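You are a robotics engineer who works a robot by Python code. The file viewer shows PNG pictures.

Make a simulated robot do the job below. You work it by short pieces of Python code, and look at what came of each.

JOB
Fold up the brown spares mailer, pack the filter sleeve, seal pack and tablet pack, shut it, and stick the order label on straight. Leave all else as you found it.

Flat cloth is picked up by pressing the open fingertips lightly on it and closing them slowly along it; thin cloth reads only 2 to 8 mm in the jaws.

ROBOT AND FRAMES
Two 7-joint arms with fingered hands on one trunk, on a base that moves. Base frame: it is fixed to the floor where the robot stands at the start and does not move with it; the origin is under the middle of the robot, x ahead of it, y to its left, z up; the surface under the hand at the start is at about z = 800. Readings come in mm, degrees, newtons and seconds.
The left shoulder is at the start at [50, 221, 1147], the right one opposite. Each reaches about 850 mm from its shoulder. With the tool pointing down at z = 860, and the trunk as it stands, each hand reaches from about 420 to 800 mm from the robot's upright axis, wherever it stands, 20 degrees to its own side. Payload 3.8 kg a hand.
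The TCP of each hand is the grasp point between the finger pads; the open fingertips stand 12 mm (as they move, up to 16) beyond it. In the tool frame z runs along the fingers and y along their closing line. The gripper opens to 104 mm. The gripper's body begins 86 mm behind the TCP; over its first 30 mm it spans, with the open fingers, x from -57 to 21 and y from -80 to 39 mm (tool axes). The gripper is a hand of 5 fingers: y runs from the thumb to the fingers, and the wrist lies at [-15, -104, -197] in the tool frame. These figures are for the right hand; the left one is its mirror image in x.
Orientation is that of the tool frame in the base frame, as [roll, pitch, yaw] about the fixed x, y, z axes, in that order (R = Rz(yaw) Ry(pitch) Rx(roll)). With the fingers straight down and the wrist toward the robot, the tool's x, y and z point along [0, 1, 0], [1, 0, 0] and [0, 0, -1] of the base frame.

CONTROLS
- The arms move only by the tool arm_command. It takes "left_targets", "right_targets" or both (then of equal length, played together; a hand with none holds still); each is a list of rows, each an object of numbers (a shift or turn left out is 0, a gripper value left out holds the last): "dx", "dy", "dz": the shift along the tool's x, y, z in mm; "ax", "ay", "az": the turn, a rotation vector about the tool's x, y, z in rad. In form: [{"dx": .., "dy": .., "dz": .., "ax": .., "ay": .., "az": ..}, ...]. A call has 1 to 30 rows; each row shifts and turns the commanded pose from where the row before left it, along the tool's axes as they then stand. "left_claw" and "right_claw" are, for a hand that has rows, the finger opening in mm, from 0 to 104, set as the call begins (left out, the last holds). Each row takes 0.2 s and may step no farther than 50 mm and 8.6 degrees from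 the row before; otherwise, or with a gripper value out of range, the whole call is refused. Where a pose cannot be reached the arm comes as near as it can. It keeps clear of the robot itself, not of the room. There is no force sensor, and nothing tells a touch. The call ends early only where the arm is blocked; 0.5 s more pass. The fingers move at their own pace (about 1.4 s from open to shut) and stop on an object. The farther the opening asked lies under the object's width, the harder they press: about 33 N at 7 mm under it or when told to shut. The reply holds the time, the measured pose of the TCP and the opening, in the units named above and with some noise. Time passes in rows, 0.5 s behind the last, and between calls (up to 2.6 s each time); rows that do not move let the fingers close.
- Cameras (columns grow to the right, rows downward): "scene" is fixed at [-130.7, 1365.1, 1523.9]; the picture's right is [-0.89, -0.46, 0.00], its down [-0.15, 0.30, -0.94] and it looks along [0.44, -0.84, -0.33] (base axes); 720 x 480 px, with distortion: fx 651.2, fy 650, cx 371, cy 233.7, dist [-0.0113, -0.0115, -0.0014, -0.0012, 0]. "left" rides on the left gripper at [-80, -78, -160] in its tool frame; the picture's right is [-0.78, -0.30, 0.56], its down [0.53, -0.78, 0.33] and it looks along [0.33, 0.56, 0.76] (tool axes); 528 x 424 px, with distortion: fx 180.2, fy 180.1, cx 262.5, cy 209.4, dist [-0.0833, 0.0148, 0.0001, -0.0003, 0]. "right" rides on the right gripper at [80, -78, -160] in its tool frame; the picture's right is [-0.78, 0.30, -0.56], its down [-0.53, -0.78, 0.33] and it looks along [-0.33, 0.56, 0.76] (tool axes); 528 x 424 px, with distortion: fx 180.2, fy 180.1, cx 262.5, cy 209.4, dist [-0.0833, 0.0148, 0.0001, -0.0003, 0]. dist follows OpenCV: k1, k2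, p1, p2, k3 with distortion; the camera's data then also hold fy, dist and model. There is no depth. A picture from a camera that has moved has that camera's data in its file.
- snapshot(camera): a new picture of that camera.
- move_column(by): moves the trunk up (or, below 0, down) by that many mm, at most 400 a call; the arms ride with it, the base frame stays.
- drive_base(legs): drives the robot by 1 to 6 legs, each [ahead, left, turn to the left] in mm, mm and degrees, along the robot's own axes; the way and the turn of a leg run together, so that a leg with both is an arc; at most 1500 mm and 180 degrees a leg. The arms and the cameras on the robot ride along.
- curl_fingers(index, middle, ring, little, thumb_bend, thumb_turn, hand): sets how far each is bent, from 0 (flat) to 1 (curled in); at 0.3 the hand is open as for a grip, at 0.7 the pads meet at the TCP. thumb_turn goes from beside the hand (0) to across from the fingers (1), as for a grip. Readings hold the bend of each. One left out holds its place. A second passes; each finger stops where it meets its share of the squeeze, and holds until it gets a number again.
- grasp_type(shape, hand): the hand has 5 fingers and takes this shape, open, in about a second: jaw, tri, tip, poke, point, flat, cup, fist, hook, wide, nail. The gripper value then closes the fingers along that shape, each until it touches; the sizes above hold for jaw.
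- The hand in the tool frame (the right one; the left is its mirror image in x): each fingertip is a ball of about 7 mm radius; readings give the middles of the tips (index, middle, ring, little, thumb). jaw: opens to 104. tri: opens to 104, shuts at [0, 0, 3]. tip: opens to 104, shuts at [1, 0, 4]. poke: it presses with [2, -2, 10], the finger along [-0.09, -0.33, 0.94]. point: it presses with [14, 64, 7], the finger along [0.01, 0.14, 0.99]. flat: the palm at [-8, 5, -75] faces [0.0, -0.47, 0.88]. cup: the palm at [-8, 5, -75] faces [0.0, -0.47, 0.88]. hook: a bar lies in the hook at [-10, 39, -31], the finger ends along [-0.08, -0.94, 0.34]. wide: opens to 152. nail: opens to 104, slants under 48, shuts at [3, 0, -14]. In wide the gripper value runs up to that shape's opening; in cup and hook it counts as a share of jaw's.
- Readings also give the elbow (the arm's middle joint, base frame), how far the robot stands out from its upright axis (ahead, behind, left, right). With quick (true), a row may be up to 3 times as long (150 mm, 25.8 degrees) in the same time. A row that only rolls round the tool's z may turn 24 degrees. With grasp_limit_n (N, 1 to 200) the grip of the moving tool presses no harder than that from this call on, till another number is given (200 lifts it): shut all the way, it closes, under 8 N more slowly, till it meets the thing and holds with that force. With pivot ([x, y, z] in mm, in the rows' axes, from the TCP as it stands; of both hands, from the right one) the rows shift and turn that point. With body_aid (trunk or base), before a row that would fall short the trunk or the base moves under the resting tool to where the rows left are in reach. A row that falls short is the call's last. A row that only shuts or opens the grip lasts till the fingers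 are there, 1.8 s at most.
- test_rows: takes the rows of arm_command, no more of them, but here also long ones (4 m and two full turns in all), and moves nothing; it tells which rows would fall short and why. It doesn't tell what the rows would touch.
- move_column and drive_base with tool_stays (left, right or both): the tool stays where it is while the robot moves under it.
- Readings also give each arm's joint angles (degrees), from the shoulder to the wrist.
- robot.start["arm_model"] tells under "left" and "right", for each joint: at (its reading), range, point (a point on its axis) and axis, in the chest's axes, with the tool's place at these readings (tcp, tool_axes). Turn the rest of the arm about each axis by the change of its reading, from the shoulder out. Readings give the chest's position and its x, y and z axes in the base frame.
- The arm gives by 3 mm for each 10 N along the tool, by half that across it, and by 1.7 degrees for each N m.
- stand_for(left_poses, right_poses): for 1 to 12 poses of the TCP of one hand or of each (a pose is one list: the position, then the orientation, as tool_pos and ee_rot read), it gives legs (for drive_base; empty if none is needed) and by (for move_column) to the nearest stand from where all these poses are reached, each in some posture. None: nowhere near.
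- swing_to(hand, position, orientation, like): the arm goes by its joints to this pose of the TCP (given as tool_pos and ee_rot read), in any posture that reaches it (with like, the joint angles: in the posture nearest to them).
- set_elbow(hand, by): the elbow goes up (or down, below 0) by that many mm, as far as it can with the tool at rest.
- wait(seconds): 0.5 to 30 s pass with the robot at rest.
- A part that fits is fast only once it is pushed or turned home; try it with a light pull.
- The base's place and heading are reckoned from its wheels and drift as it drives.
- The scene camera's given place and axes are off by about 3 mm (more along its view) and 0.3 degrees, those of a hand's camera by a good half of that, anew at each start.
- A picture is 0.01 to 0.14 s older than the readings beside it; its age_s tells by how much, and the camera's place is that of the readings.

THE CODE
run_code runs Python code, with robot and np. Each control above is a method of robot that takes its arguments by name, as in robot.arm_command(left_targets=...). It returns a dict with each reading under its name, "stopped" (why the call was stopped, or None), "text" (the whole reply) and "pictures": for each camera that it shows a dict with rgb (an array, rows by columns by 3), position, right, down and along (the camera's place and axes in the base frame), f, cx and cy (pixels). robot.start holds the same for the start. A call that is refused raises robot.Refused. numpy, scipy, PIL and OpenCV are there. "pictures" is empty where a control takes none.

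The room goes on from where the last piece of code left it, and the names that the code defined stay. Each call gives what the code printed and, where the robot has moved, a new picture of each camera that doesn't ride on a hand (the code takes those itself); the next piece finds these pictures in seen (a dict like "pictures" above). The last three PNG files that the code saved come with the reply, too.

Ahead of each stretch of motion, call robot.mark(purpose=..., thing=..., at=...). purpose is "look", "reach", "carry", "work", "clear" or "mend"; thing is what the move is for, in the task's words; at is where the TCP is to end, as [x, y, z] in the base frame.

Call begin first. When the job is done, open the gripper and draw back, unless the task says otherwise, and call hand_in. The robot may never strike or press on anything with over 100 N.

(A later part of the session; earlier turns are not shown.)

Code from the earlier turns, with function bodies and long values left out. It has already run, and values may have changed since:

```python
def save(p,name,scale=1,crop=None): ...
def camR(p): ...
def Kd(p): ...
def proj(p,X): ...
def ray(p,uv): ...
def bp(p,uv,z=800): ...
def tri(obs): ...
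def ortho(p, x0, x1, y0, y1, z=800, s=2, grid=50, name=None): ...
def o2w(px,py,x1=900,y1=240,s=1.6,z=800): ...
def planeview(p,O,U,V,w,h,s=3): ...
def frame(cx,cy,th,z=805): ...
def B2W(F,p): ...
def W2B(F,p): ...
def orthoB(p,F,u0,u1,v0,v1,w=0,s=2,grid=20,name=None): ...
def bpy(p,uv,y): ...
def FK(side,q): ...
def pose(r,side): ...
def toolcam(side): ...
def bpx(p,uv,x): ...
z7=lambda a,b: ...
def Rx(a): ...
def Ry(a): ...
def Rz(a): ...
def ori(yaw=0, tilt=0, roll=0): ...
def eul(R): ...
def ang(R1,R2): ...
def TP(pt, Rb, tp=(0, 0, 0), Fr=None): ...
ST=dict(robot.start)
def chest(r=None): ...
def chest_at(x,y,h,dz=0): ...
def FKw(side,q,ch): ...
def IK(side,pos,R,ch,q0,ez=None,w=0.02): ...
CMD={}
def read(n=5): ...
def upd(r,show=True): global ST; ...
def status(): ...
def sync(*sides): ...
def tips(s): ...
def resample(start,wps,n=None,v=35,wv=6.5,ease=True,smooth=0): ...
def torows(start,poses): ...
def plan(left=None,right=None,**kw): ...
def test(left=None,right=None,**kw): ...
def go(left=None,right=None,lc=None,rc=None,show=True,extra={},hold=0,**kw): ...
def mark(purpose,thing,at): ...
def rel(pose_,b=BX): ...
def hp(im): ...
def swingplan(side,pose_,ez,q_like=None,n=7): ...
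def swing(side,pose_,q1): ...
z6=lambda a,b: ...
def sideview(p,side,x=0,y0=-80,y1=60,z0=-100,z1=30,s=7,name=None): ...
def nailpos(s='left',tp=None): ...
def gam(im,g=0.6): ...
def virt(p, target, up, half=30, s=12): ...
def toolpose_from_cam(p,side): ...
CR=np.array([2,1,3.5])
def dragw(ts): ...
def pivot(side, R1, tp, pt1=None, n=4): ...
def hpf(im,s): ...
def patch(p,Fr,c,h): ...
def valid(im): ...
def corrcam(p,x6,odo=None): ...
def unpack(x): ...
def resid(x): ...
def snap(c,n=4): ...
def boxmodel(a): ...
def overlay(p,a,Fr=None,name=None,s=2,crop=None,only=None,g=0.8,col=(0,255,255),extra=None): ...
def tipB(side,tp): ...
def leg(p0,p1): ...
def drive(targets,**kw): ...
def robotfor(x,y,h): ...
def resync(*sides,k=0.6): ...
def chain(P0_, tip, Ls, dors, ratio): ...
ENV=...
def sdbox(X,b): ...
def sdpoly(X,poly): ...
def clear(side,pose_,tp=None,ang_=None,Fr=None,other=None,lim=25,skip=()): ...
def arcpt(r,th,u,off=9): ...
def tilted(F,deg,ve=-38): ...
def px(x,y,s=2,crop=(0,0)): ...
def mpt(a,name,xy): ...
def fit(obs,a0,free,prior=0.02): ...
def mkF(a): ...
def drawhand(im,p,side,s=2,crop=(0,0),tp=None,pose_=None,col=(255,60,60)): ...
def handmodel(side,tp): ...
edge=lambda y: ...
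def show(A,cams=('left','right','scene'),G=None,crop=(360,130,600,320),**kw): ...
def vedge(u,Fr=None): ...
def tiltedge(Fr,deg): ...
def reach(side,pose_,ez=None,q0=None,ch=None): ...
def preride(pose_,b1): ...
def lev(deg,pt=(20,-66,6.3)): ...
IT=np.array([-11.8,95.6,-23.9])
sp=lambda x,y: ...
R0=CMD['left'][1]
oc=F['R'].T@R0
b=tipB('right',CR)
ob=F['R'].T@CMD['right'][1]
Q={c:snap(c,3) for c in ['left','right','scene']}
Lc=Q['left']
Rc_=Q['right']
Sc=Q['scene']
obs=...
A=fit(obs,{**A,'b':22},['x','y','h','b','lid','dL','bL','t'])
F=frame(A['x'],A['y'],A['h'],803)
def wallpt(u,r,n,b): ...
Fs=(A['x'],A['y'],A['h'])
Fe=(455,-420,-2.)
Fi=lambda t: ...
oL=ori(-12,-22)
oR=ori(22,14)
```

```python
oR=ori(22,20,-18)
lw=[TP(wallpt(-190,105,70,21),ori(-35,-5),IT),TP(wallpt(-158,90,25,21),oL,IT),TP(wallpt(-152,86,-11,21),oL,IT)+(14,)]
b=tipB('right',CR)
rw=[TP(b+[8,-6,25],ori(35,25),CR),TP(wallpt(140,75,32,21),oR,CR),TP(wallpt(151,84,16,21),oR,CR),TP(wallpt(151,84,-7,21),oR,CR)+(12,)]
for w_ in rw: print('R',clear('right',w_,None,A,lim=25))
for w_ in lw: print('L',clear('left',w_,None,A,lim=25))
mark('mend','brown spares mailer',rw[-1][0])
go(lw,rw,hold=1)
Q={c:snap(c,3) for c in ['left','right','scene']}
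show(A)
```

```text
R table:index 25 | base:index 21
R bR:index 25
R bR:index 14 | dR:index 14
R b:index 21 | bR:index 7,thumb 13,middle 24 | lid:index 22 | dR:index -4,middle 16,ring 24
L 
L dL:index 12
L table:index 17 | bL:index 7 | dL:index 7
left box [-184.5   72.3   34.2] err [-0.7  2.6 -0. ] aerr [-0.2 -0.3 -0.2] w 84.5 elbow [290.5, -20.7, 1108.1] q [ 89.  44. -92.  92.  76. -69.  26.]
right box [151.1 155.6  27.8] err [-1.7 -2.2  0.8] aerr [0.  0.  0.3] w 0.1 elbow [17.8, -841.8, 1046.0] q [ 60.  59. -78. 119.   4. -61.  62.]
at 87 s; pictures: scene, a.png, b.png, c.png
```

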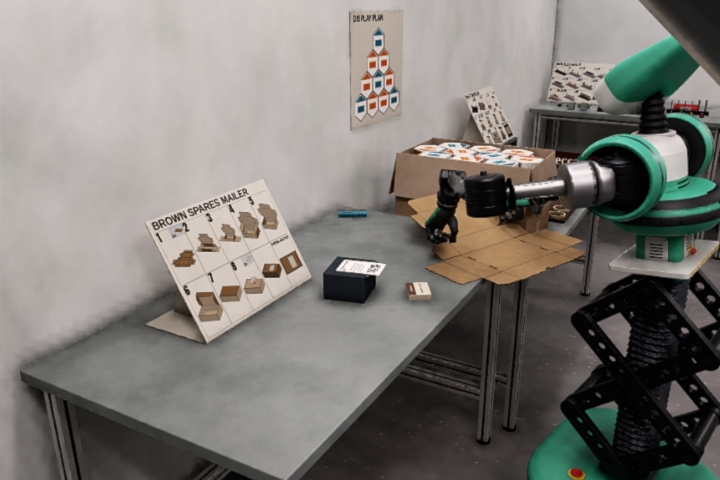

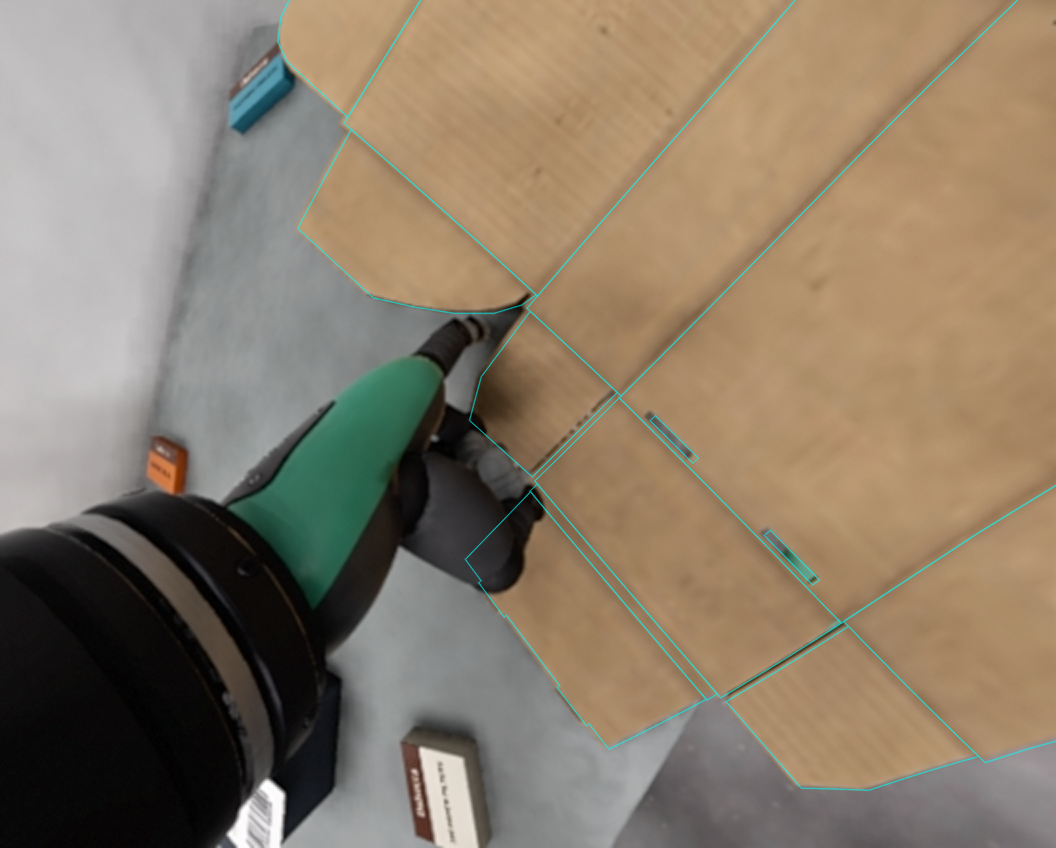

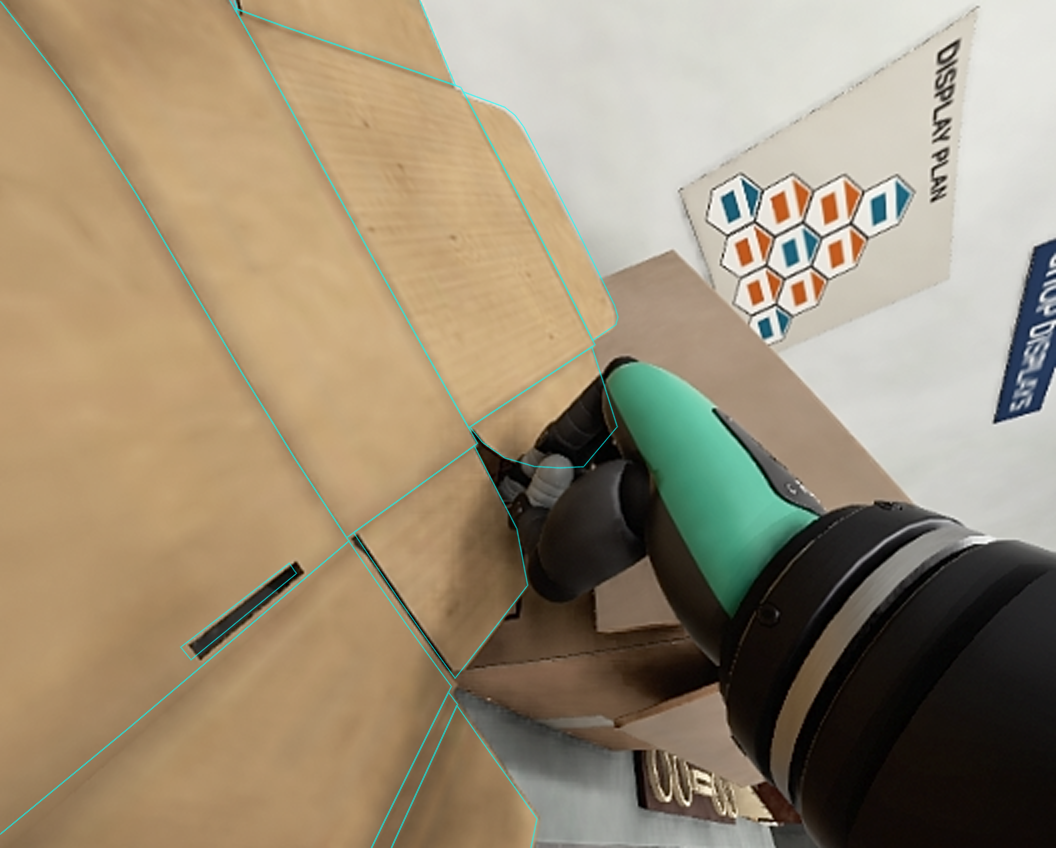

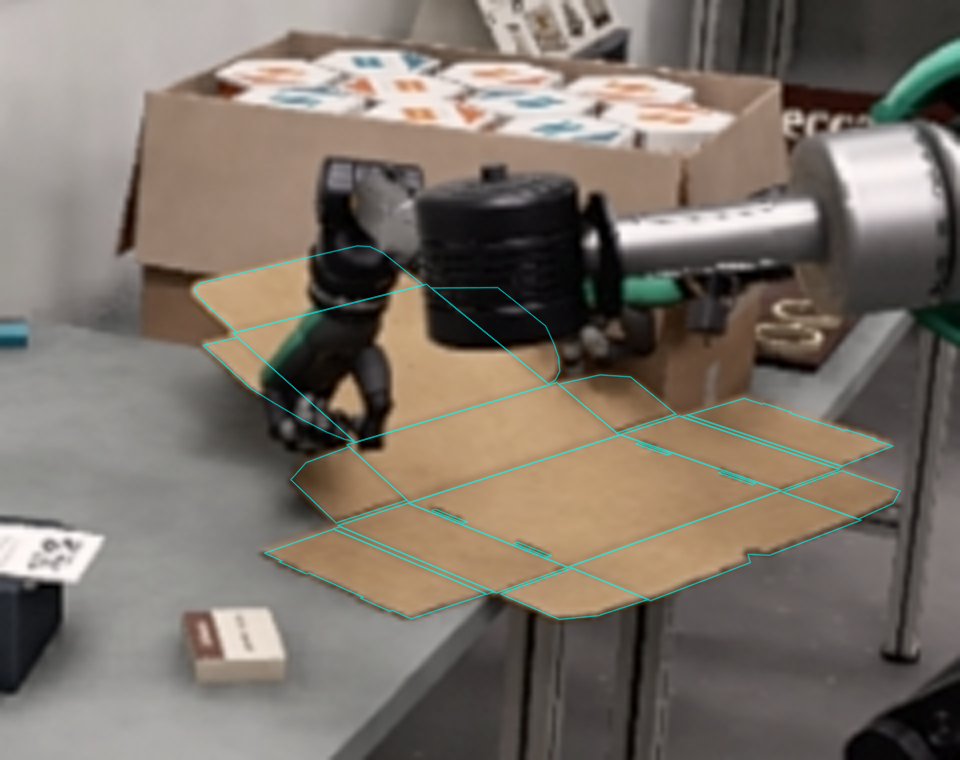

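```python
lw=[TP(wallpt(-142,81,-12,21),ori(-12-12*t,-22),IT,Fi(t)) for t in (0,.2,.4,.6,.8,1)]
rw=[TP(wallpt(144,79.5,-8,21),ori(22-12*t,20,-18),CR,Fi(t)) for t in (0,.2,.4,.6,.8,1)]
mark('carry','brown spares mailer',rw[-1][0])
go(lw[:1],rw[:1],v=10,show=False)
go(lw[1:],rw[1:],v=16,hold=1)
Q={c:snap(c,3) for c in ['left','right','scene']}
A.update(x=Fe[0],y=Fe[1],h=Fe[2]); F=mkF(A); show(A)
```

```text
left box [-287.    83.4   32.4] err [-1.1  0.1  0.9] aerr [-0.3 -0.3 -0.4] w 85.1 elbow [276.4, 4.9, 1110.3] q [ 88.  50. -90.  82.  79. -68.  21.]
right box [ -6.6 285.4  28.1] err [-2.3 -0.8  3.7] aerr [0.2 0.5 0.1] w 0.1 elbow [155.4, -730.1, 1030.4] q [ 72.  25. -80.  74.  16. -43.  45.]
at 92 s; pictures: scene, a.png, b.png, c.png
```

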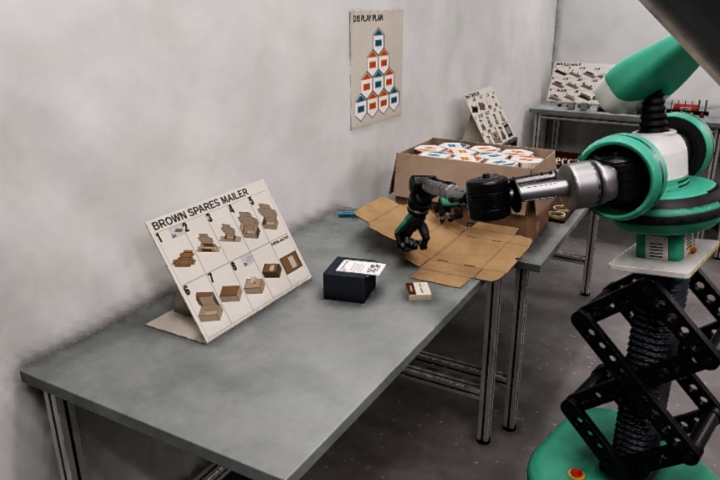

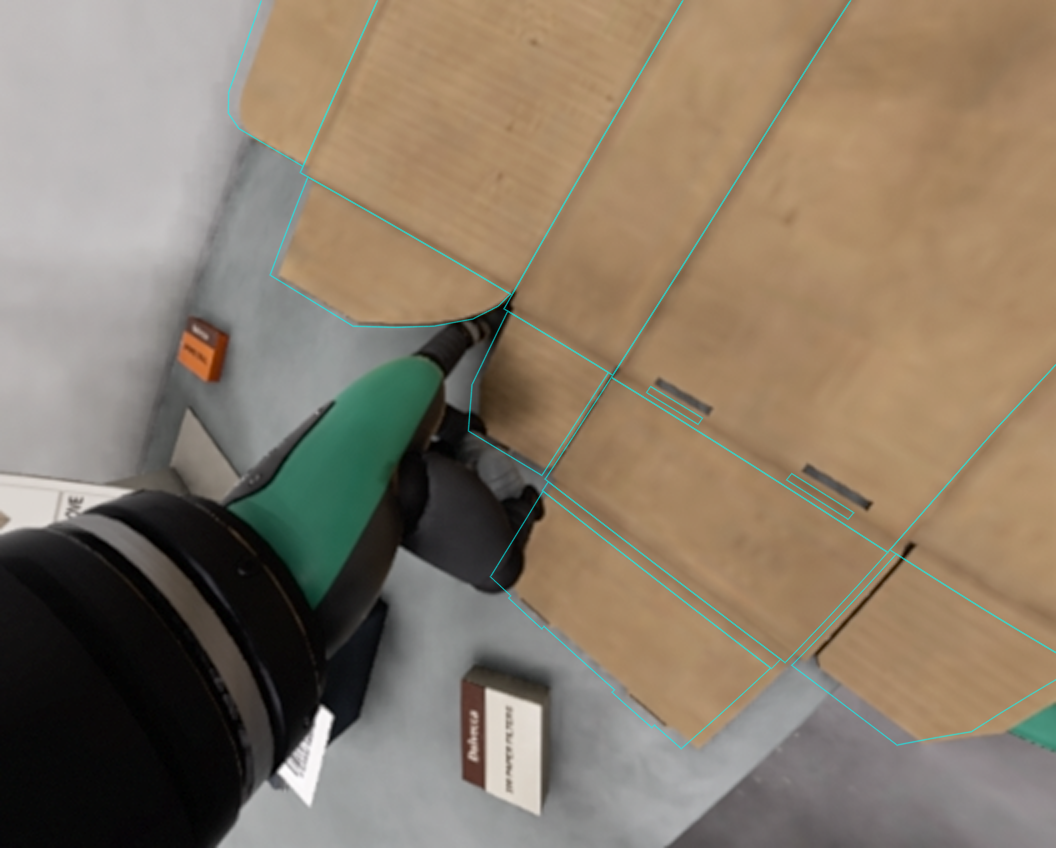

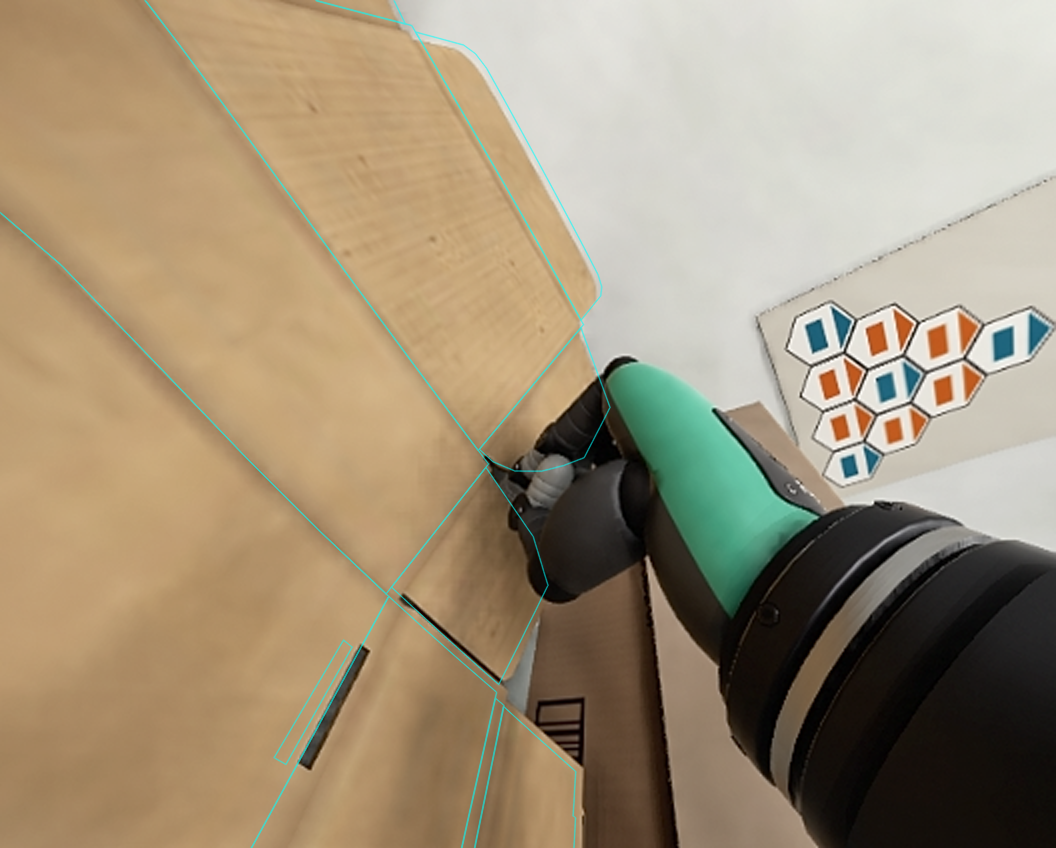

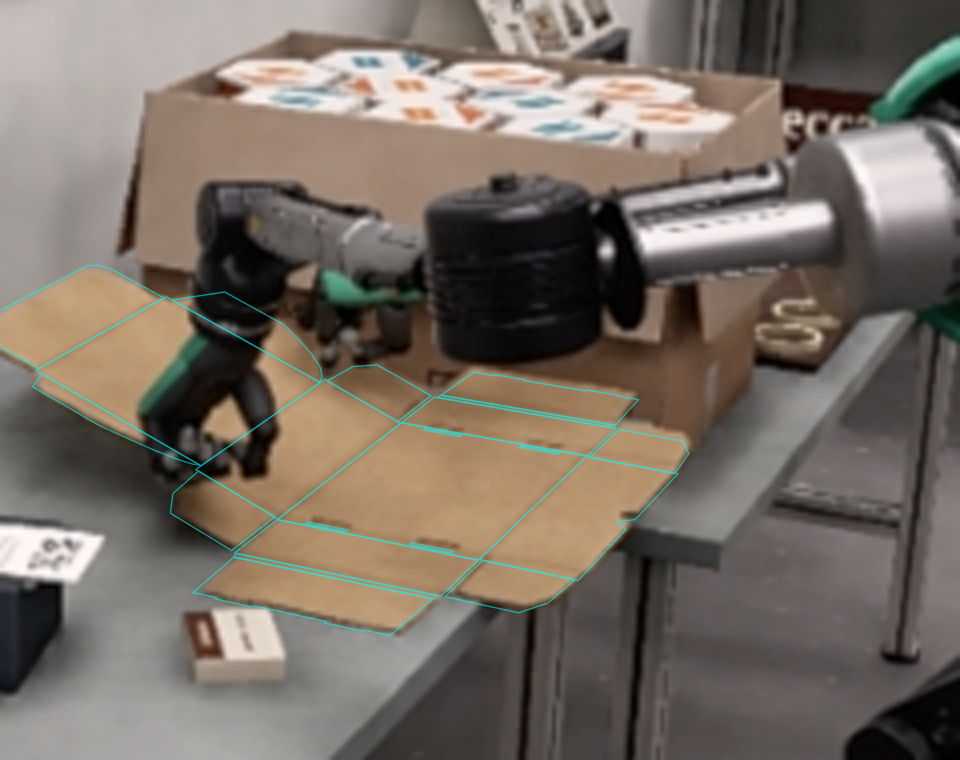

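```python
Lc=Q['left'];Rc_=Q['right']
obs=[(Lc,px(657,382),'base',(-116.5,57)),(Lc,px(711,411),'base',(-116.5,25)),(Lc,px(805,468),'base',(-116.5,-25)),(Lc,px(870,505),'base',(-116.5,-57)),(Lc,px(913,545),'base',(-121,-80)),(Lc,px(699,747),'iL',(-73,71)),(Lc,px(280,277),'dL',(126,63)),(Rc_,px(365,648),'base',(116.5,57)),(Rc_,px(304,766),'base',(116.5,25)),(Rc_,px(402,596),'base',(121,80))]
A=fit(obs,A,['x','y','h','b']); F=mkF(A)
FLATR=np.array([[10.6,93.2,-20.1],[-9.7,105.9,-19.7],[-32,97.2,-23.7],[-55.5,75.8,-36],[43,54,-45.]])
oH=ori(40,16); hold=TP((-15,18,4),oH,FLATR[0])
print('R',clear('right',hold,FLATR,A),reach('right',hold))
def Lo(th): return ori(np.interp(th,[20,60,120,175],[-58,-66,-66,-50]),np.interp(th,[20,40,100,140,175],[-2,10,14,0,-24]))
def Lp(th,u=-96,r=112): return TP(arcpt(r,th,u,np.interp(th,[20,100,175],[13,12,9])),Lo(th),IT)
for th in (21,35,60,90,120,140,150,165,176):
    a={**A,'b':th,'lid':5,'dL':25}
    print(th,'L',clear('left',Lp(th),None,a,other=(hold,FLATR) if th<=150 else None,lim=12,skip=('dL',)),reach('left',Lp(th)))
    if 110<th<=150: print('    R',clear('right',hold,FLATR,a,lim=15,skip=('base','table')))
out=TP((200,-150,25),ori(45,-5),FLATR[0]); print('out',clear('right',out,FLATR,{**A,'b':176,'lid':5}),reach('right',out))
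mid=TP((100,-85,14),ori(45,12),FLATR[0]); print('mid',clear('right',mid,FLATR,{**A,'b':148,'lid':5}),reach('right',mid))
```

```text
{'x': 454.1, 'y': -427.4, 'h': -0.8, 'b': 19.6} res [ 1.2  0.2  0.9  1.  -0.1 -0.6 -0.6  0.  -0.7 -1.4  0.9  0.   0.2 -0.8 -0.9  0.3 -0.1 -1.  -0.4  0.3]
R table:index -0,middle 3,ring 4 | base:index -4,middle -1,ring 1 | f:thumb 17 | b:ring 24 q [ 67  45 -91 103  41 -22  27] e 0/0 el [  81. -801. 1030.]
21 L bL:thumb 5 | lid:index -6 q [  90   46 -101   66  115  -42  -40] e 0/0 el [ 286.   -9. 1110.]
35 L bL:thumb 2 | lid:index -5 q [  89   51 -101   70  126  -37  -52] e 0/0 el [ 274.   12. 1110.]
60 L lid:index -3 q [ 87  57 -95  77 127 -39 -57] e 0/0 el [ 254.   39. 1110.]
90 L lid:index -0 q [ 82  68 -88  95 118 -36 -48] e 0/0 el [ 215.   78. 1110.]
120 L lid:index 6 q [ 75  75 -79 109 101 -40 -30] e 0/0 el [ 186.   99. 1110.]
    R b:little 14,ring 15
140 L lid:index 6 q [ 70  77 -76 120  83 -45  -8] e 0/0 el [ 174.  107. 1111.]
    R b:little 3,ring 5,middle 11 | lid:palm 7,little 10,flange 13 | dR:flange 8,wrist 12
150 L lid:index 6 q [ 74  75 -79 122  77 -53   2] e 0/0 el [ 184.  101. 1110.]
    R b:little -4,ring 0,middle 5 | lid:flange -19,palm -11,little -4 | t:flange -9,cam 1,wrist 3 | dR:flange -28,palm -5,wrist -2
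165 L lid:index 5 q [ 81  69 -86 122  74 -64  14] e 0/0 el [ 209.   83. 1110.]
176 L base:index 9 | lid:index 5 q [ 84  64 -90 120  74 -70  19] e 0/0 el [ 230.   65. 1110.]
out fR:middle 19,index 23 q [ -9  67   4 124  80 -63 -31] e 0/0 el [-133. -839. 1030.]
mid table:index 9,middle 12,ring 14 | base:index 7,middle 8,ring 11 | f:index 6,middle 14,thumb 22 | fR:index 15,middle 16,ring 22 | sR:ring 10,middle 14,little 18 q [ 27  68 -47 118  78 -32 -25] e 0/0 el [ -65. -847. 1031.]
at 92 s; pictures: none, as the robot has not moved
```

```python
def play(Lp_=None,Rp_=None,lc=None,rc=None,show=True,extra={},dry=False):
    pl={s:list(p) for s,p in (('left',Lp_),('right',Rp_)) if p}
    n=max(len(p) for p in pl.values())
    for s in pl: pl[s]+=[pl[s][-1]]*(n-len(pl[s]))
    for s in pl:
        for k,row in enumerate(torows(CMD[s],pl[s])):
            d=np.linalg.norm([row['dx'],row['dy'],row['dz']]);a=np.degrees(np.linalg.norm([row['ax'],row['ay'],row['az']]))
            assert d<49.9 and a<8.55,(s,k,d,a)
    if dry: print(robot.test_rows(**{s+'_targets':torows(CMD[s],pl[s][:30]) for s in pl})['text']); return
    k=int(np.ceil(n/30)); m=int(np.ceil(n/k))
    for i in range(0,n,m):
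        a={s+'_targets':torows(CMD[s],pl[s][i:i+m]) for s in pl}
        if i==0:
            if lc is not None: a['left_claw']=lc
            if rc is not None: a['right_claw']=rc
        r=robot.arm_command(**a,**extra)
        for s in pl: CMD[s]=pl[s][i:i+m][-1]
        upd(r,False)
        if r.get('stopped'): print(r['text']); break
    if show: status()
def seg(start,wps,n=None,**kw): return resample(start,wps,n=n,**kw)[0]
oH=ori(16,16); RT=FLATR[0]; hold=TP((-20,2,3.5),oH,RT)
def Lp(th,u=-96,r=112): return TP(arcpt(r,th,u,np.interp(th,[20,70,110,175],[13,12,8,5])),Lo(th),IT)
ths=[28,42,56,70,84,98,112,124,134,141,144,145,146,147,148,149,152,160,168,174,176]
Rr=[hold]*9+seg(hold,[TP((-12,-8,9),oH,RT),TP((90,-75,14),ori(24,12),RT),TP((205,-110,30),ori(30,-8),RT)],n=8)
Rr+=[Rr[-1]]*(len(ths)-len(Rr))
for th,rp in zip(ths,Rr):
    a={**A,'b':th,'lid':5,'dL':20}
    if th>120: print(th,'R',clear('right',rp,FLATR,a,other=(Lp(th),None),lim=10,skip=('base','table','f')))
print(reach('right',hold),reach('right',Rr[-1]))
```

```text
124 R 
134 R 
141 R 
144 R 
145 R 
146 R 
147 R 
148 R 
149 R 
152 R 
160 R 
168 R 
174 R 
176 R 
q [  71   38 -103  115    1  -53   83] e 0/0 el [ 109. -780. 1030.] q [  4  68  -9 126  68 -64  -6] e 0/0 el [-107. -844. 1031.]
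at 92 s; pictures: none, as the robot has not moved
```

```python
stR=(hold[0]+[0,0,85],hold[1])
b=tipB('right',CR)
lw=[TP((-165,163,19),ori(-32,-18),IT),TP((-185,172,24),ori(-58,-3),IT)]
rw=[TP(b+[6,-2,10],ori(10,20,-18),CR),TP(b+[2,-14,40],ori(11,20,-15),CR),stR]
for w_ in seg(CMD['left'],lw): print('L',clear('left',w_,None,A,lim=8))
mark('reach','back wall of the mailer',hold[0])
go(lw,rw,show=False)
upd(robot.grasp_type(shape='flat',hand='right'),False)
go(right=[(hold[0]+[0,0,12],hold[1])],v=22,hold=1)
print(ST['right_fingertips']); print(tips('right')); print(tips('left')[0])
Q={c:snap(c,3) for c in ['left','right','scene']}
show(A)
```

```text
L bL:index 6
L 
L 
L 
L 
L 
L 
left box [-274.9  132.     6.2] err [-1.6  1.2  1.1] aerr [-0.2 -0.  -0.1] w 85.1 elbow [249.2, 35.3, 1085.2] q [ 77.  56. -80.  68. 106. -52. -46.]
right box [ 10.3 -77.5 -25.8] err [-3.1 -1.7  3.7] aerr [0.3 0.1 0.1] w 96.2 elbow [71.7, -777.2, 978.9] q [ 54.  40. -84. 117.   3. -55.  66.]
[[12.2, 95.8, -25.1], [-11.1, 105.6, -20.4], [-31.6, 98.3, -23.9], [-56.1, 75.9, -35.9], [39.8, 57.3, -47.4]]
[[-25.    0.7  25.2]
 [ -5.6  17.4  23.4]
 [ 16.3  15.4  24.7]
 [ 46.8  -1.7  30. ]
 [-39.5 -48.5  35.8]]
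[-186.   173.2   25.8]
at 97 s; pictures: scene, a.png, b.png, c.png
```

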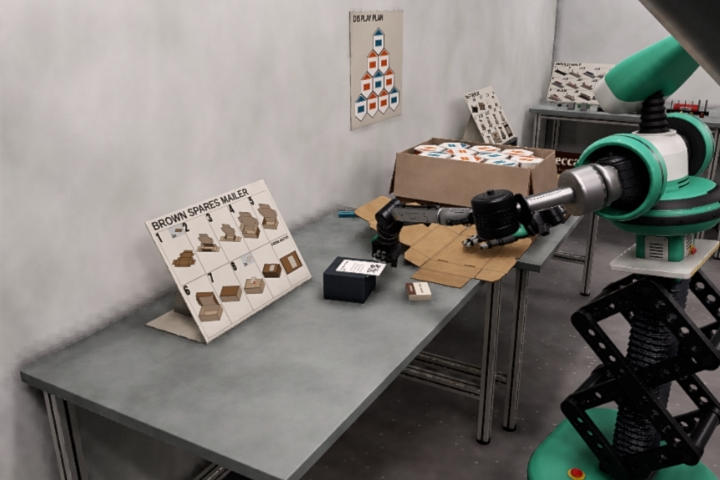

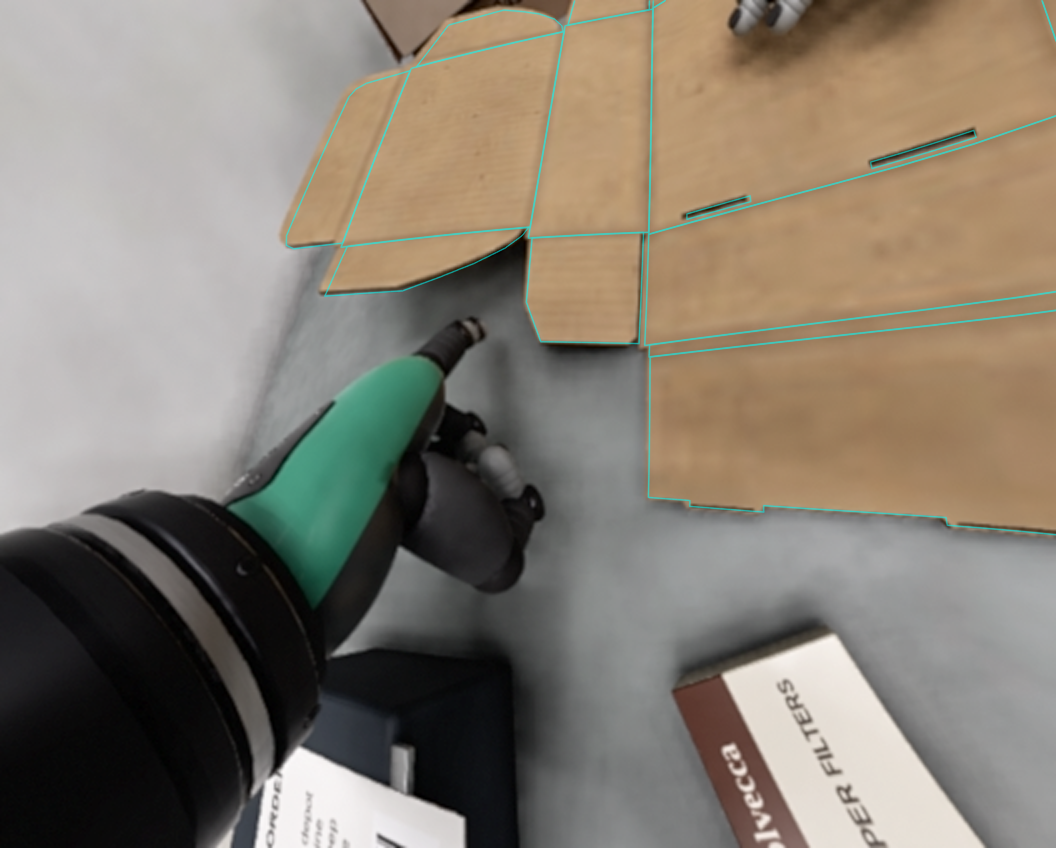

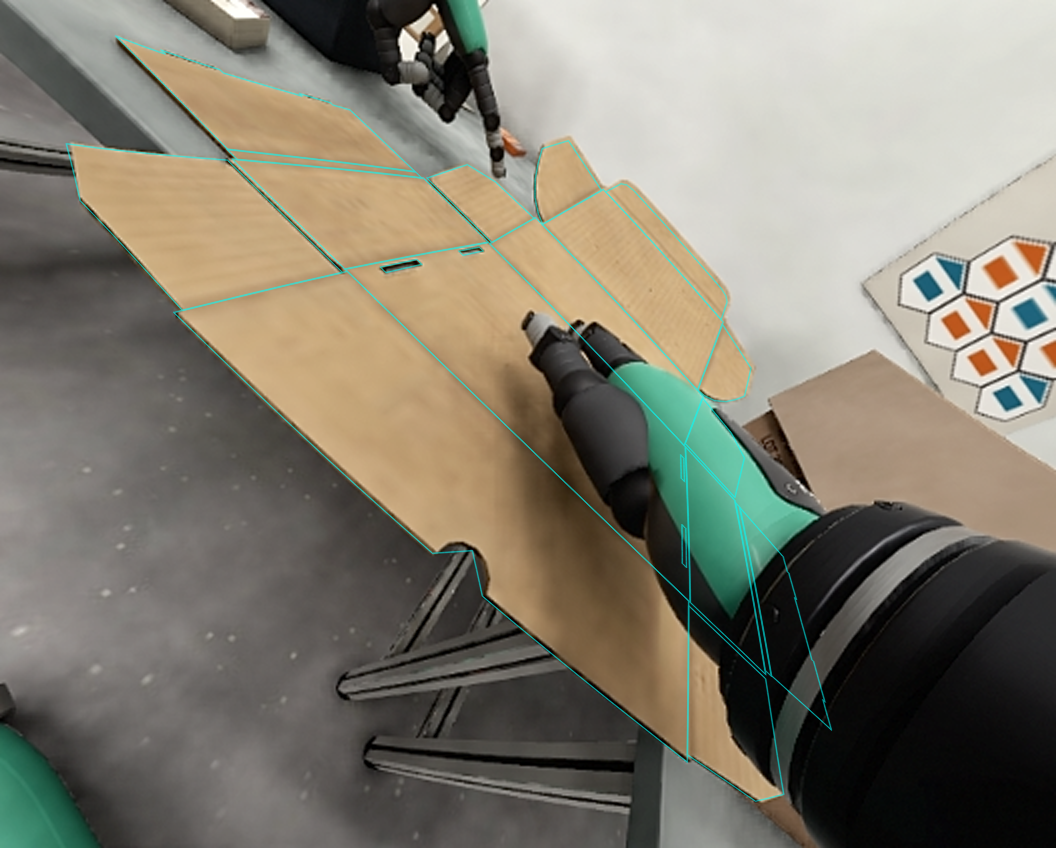

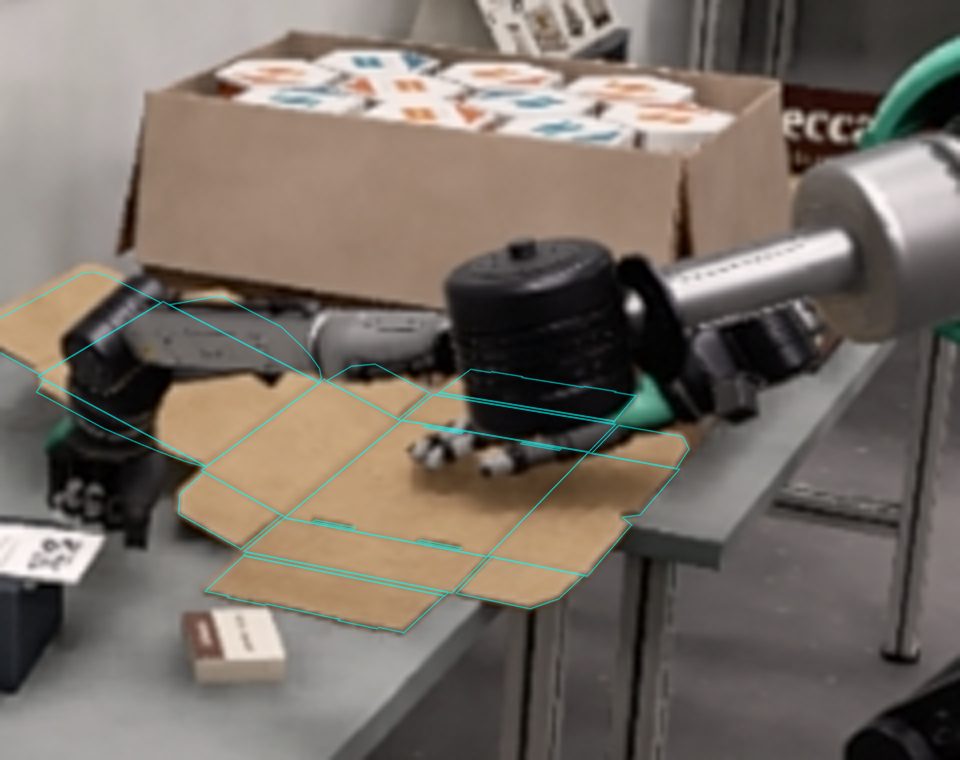

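```python
resync(k=0.85)
RT=np.array([-11.1,105.6,-20.4]); hold=TP((-8,16,2),oH,RT)
A.update(b=21)
mark('work','back wall of the mailer',Lp(176)[0])
ent=TP((-98,186,26),ori(-58,-2),IT)
go([TP((-150,180,24),ori(-58,-3),IT)],[hold],v=10,hold=1); print(tips('right')[:3],ST['right_fingertips'][:3])
Ls=seg(CMD['left'],[ent],n=2,ease=False)+[Lp(t) for t in ths]
Rr=[hold]*11+seg(hold,[TP((0,6,10),oH,RT),TP((105,-60,16),ori(24,12),RT),TP((225,-100,30),ori(30,-8),RT)],n=9)
play(Ls,Rr,dry=True)
```

```text
left box [-237.1  139.6    5.8] err [1.2 0.8 0.7] aerr [-0.1  0.  -0.1] w 85.1 elbow [263.5, 21.0, 1081.7] q [ 77.  52. -81.  67. 103. -51. -41.]
right box [  9.3 -76.9 -45.8] err [1.5 2.3 0.9] aerr [0.8 0.1 0.1] w 0.0 elbow [68.2, -770.8, 972.8] q [ 53.  39. -85. 114.  -1. -53.  69.]
[[-26.6   2.5   5.8]
 [ -7.2  19.1   5.8]
 [ 17.1  15.8   6.9]] [[12.3, 97.5, -24.5], [-10.9, 107.6, -21.4], [-33.3, 98.4, -25.3]]
every row is in reach
left fingertips at the last pose, as now bent (base frame): [[422.0, -332.0, 815.0], [387.0, -255.0, 876.0], [400.0, -246.0, 886.0], [409.0, -238.0, 891.0], [374.0, -265.0, 870.0]]
right fingertips at the last pose, as now bent (base frame): [[334.0, -636.0, 837.0], [354.0, -651.0, 831.0], [357.0, -675.0, 837.0], [350.0, -704.0, 851.0], [288.0, -630.0, 864.0]]
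at 98 s; pictures: scene
```

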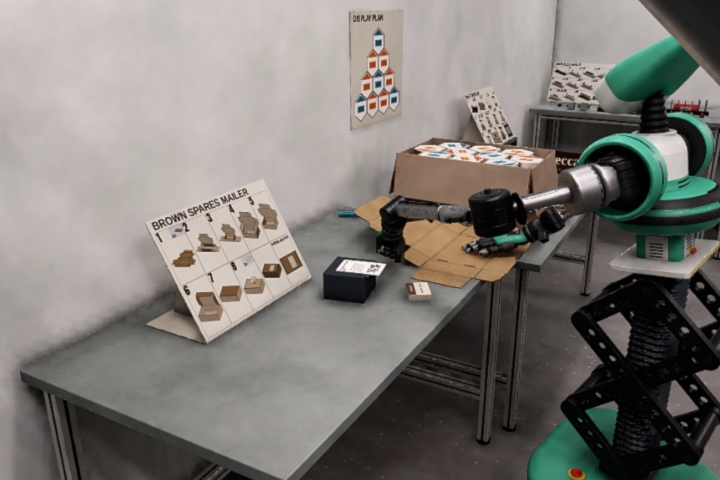

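```python
hold=TP((-8,16,-1.5),oH,RT)
Rr=[hold]*11+seg(hold,[TP((0,6,10),oH,RT),TP((105,-60,16),ori(24,12),RT),TP((215,-105,30),ori(30,-8),RT)],n=9)
play(Ls,Rr)
print(tips('left')[0])
Q={c:snap(c,3) for c in ['left','right','scene']}
A.update(b=172,lid=3,dL=5); show(A)
```

```text
left box [-177.   -87.2   29.4] err [ 0.9 -1.  -0.5] aerr [ 0.2 -0.4  0. ] w 80.9 elbow [227.5, 67.0, 1098.7] q [ 78.  65. -84. 120.  72. -71.  19.]
right box [ 260.1 -202.    23.6] err [ 1.   1.6 -0.9] aerr [0.  0.1 0.4] w 0.0 elbow [-96.0, -868.9, 1132.7] q [ 75.  88. -88. 129.  75. -45.   1.]
[-97.3 -42.   10.1]
at 104 s; pictures: scene, a.png, b.png, c.png
```

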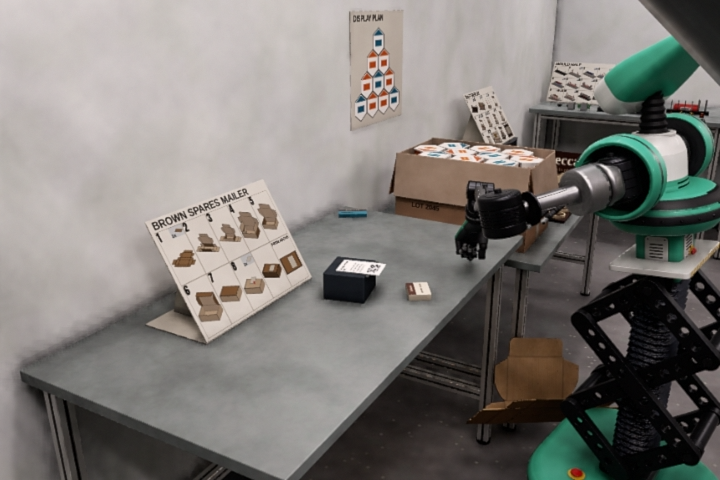

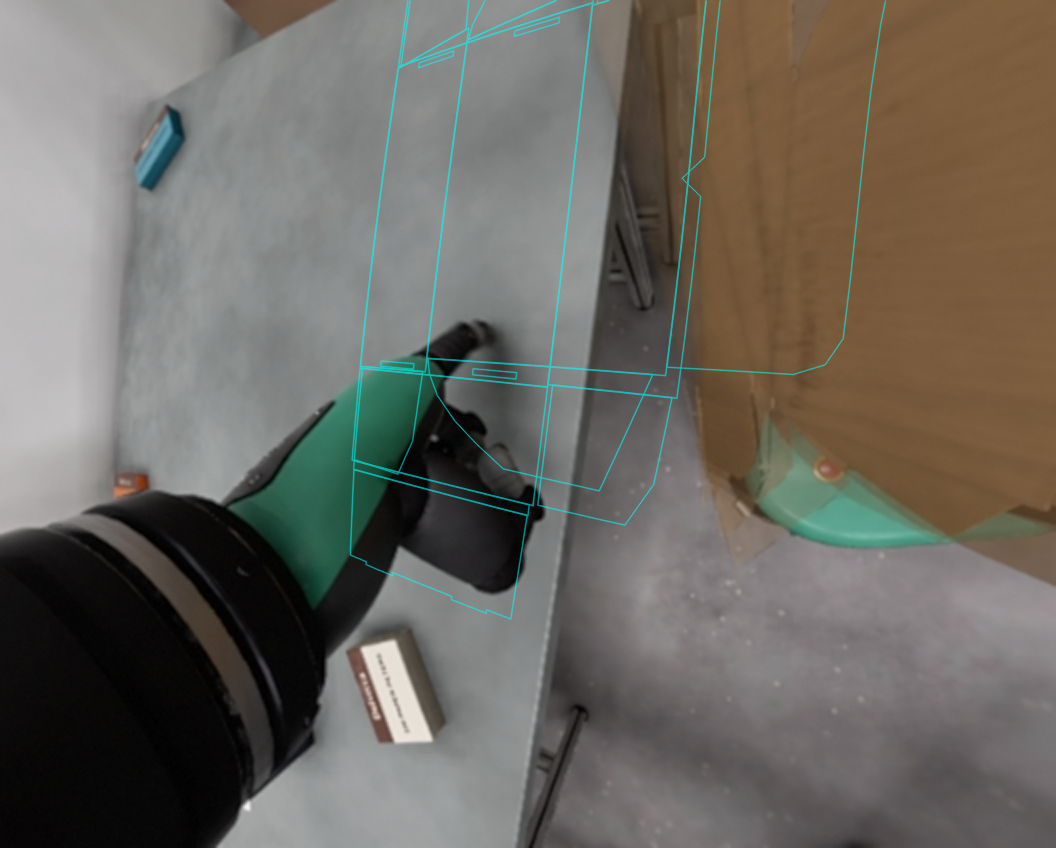

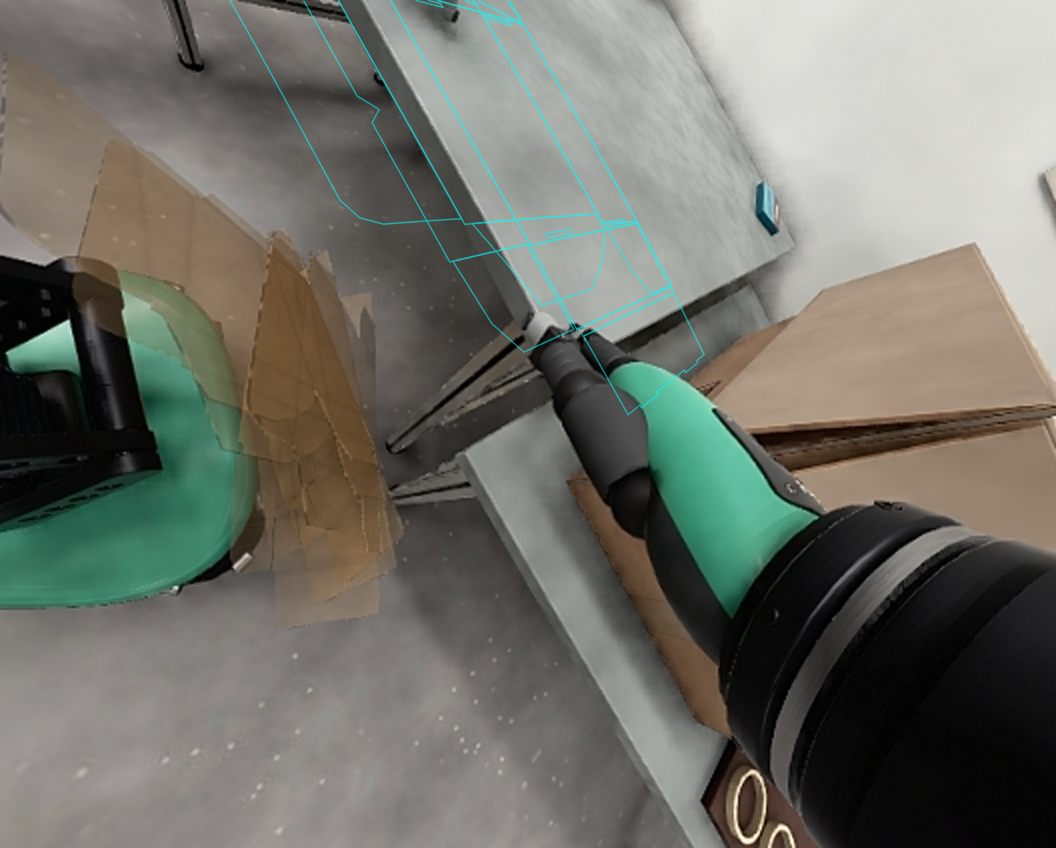

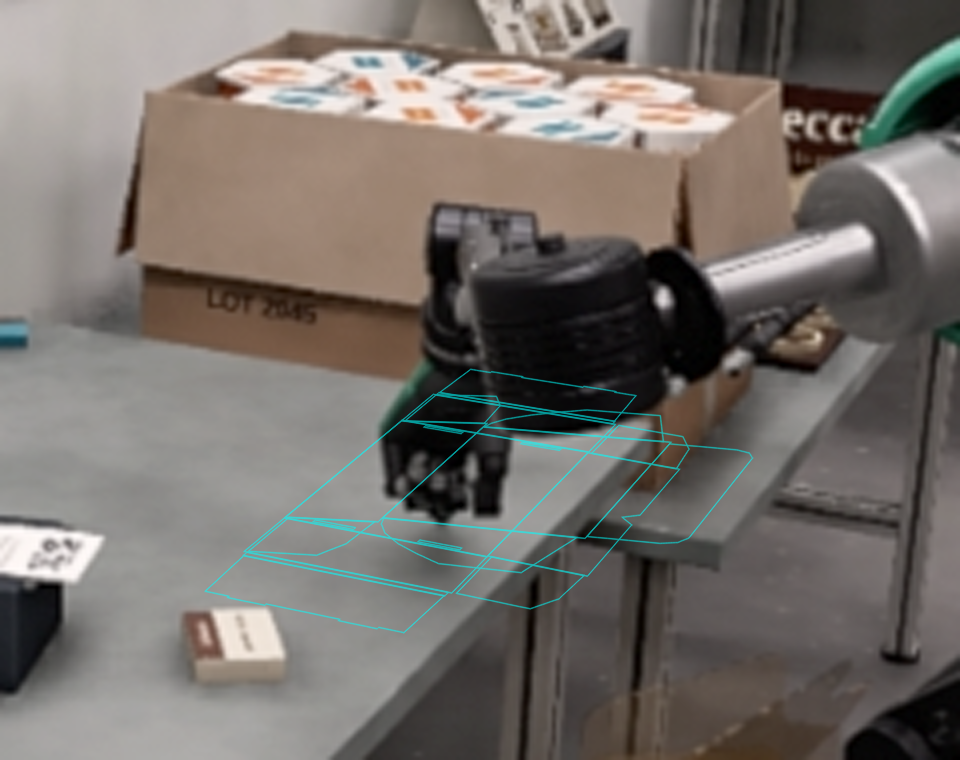

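```python
Q={c:snap(c,6) for c in ['left','right','scene']}
save(gam(Q['left']['rgb']),'a.png',2);save(gam(Q['right']['rgb']),'b.png',2);save(gam(Q['scene']['rgb'],.6),'c.png',6,(440,310,640,480))
print(ST['robot x, y, heading'],ST['trunk travel left (down, up)'])
```

```text
[-68.7, -350.2, -13.0] [-225.0, 231.0]
at 104 s; pictures: a.png, b.png, c.png
```

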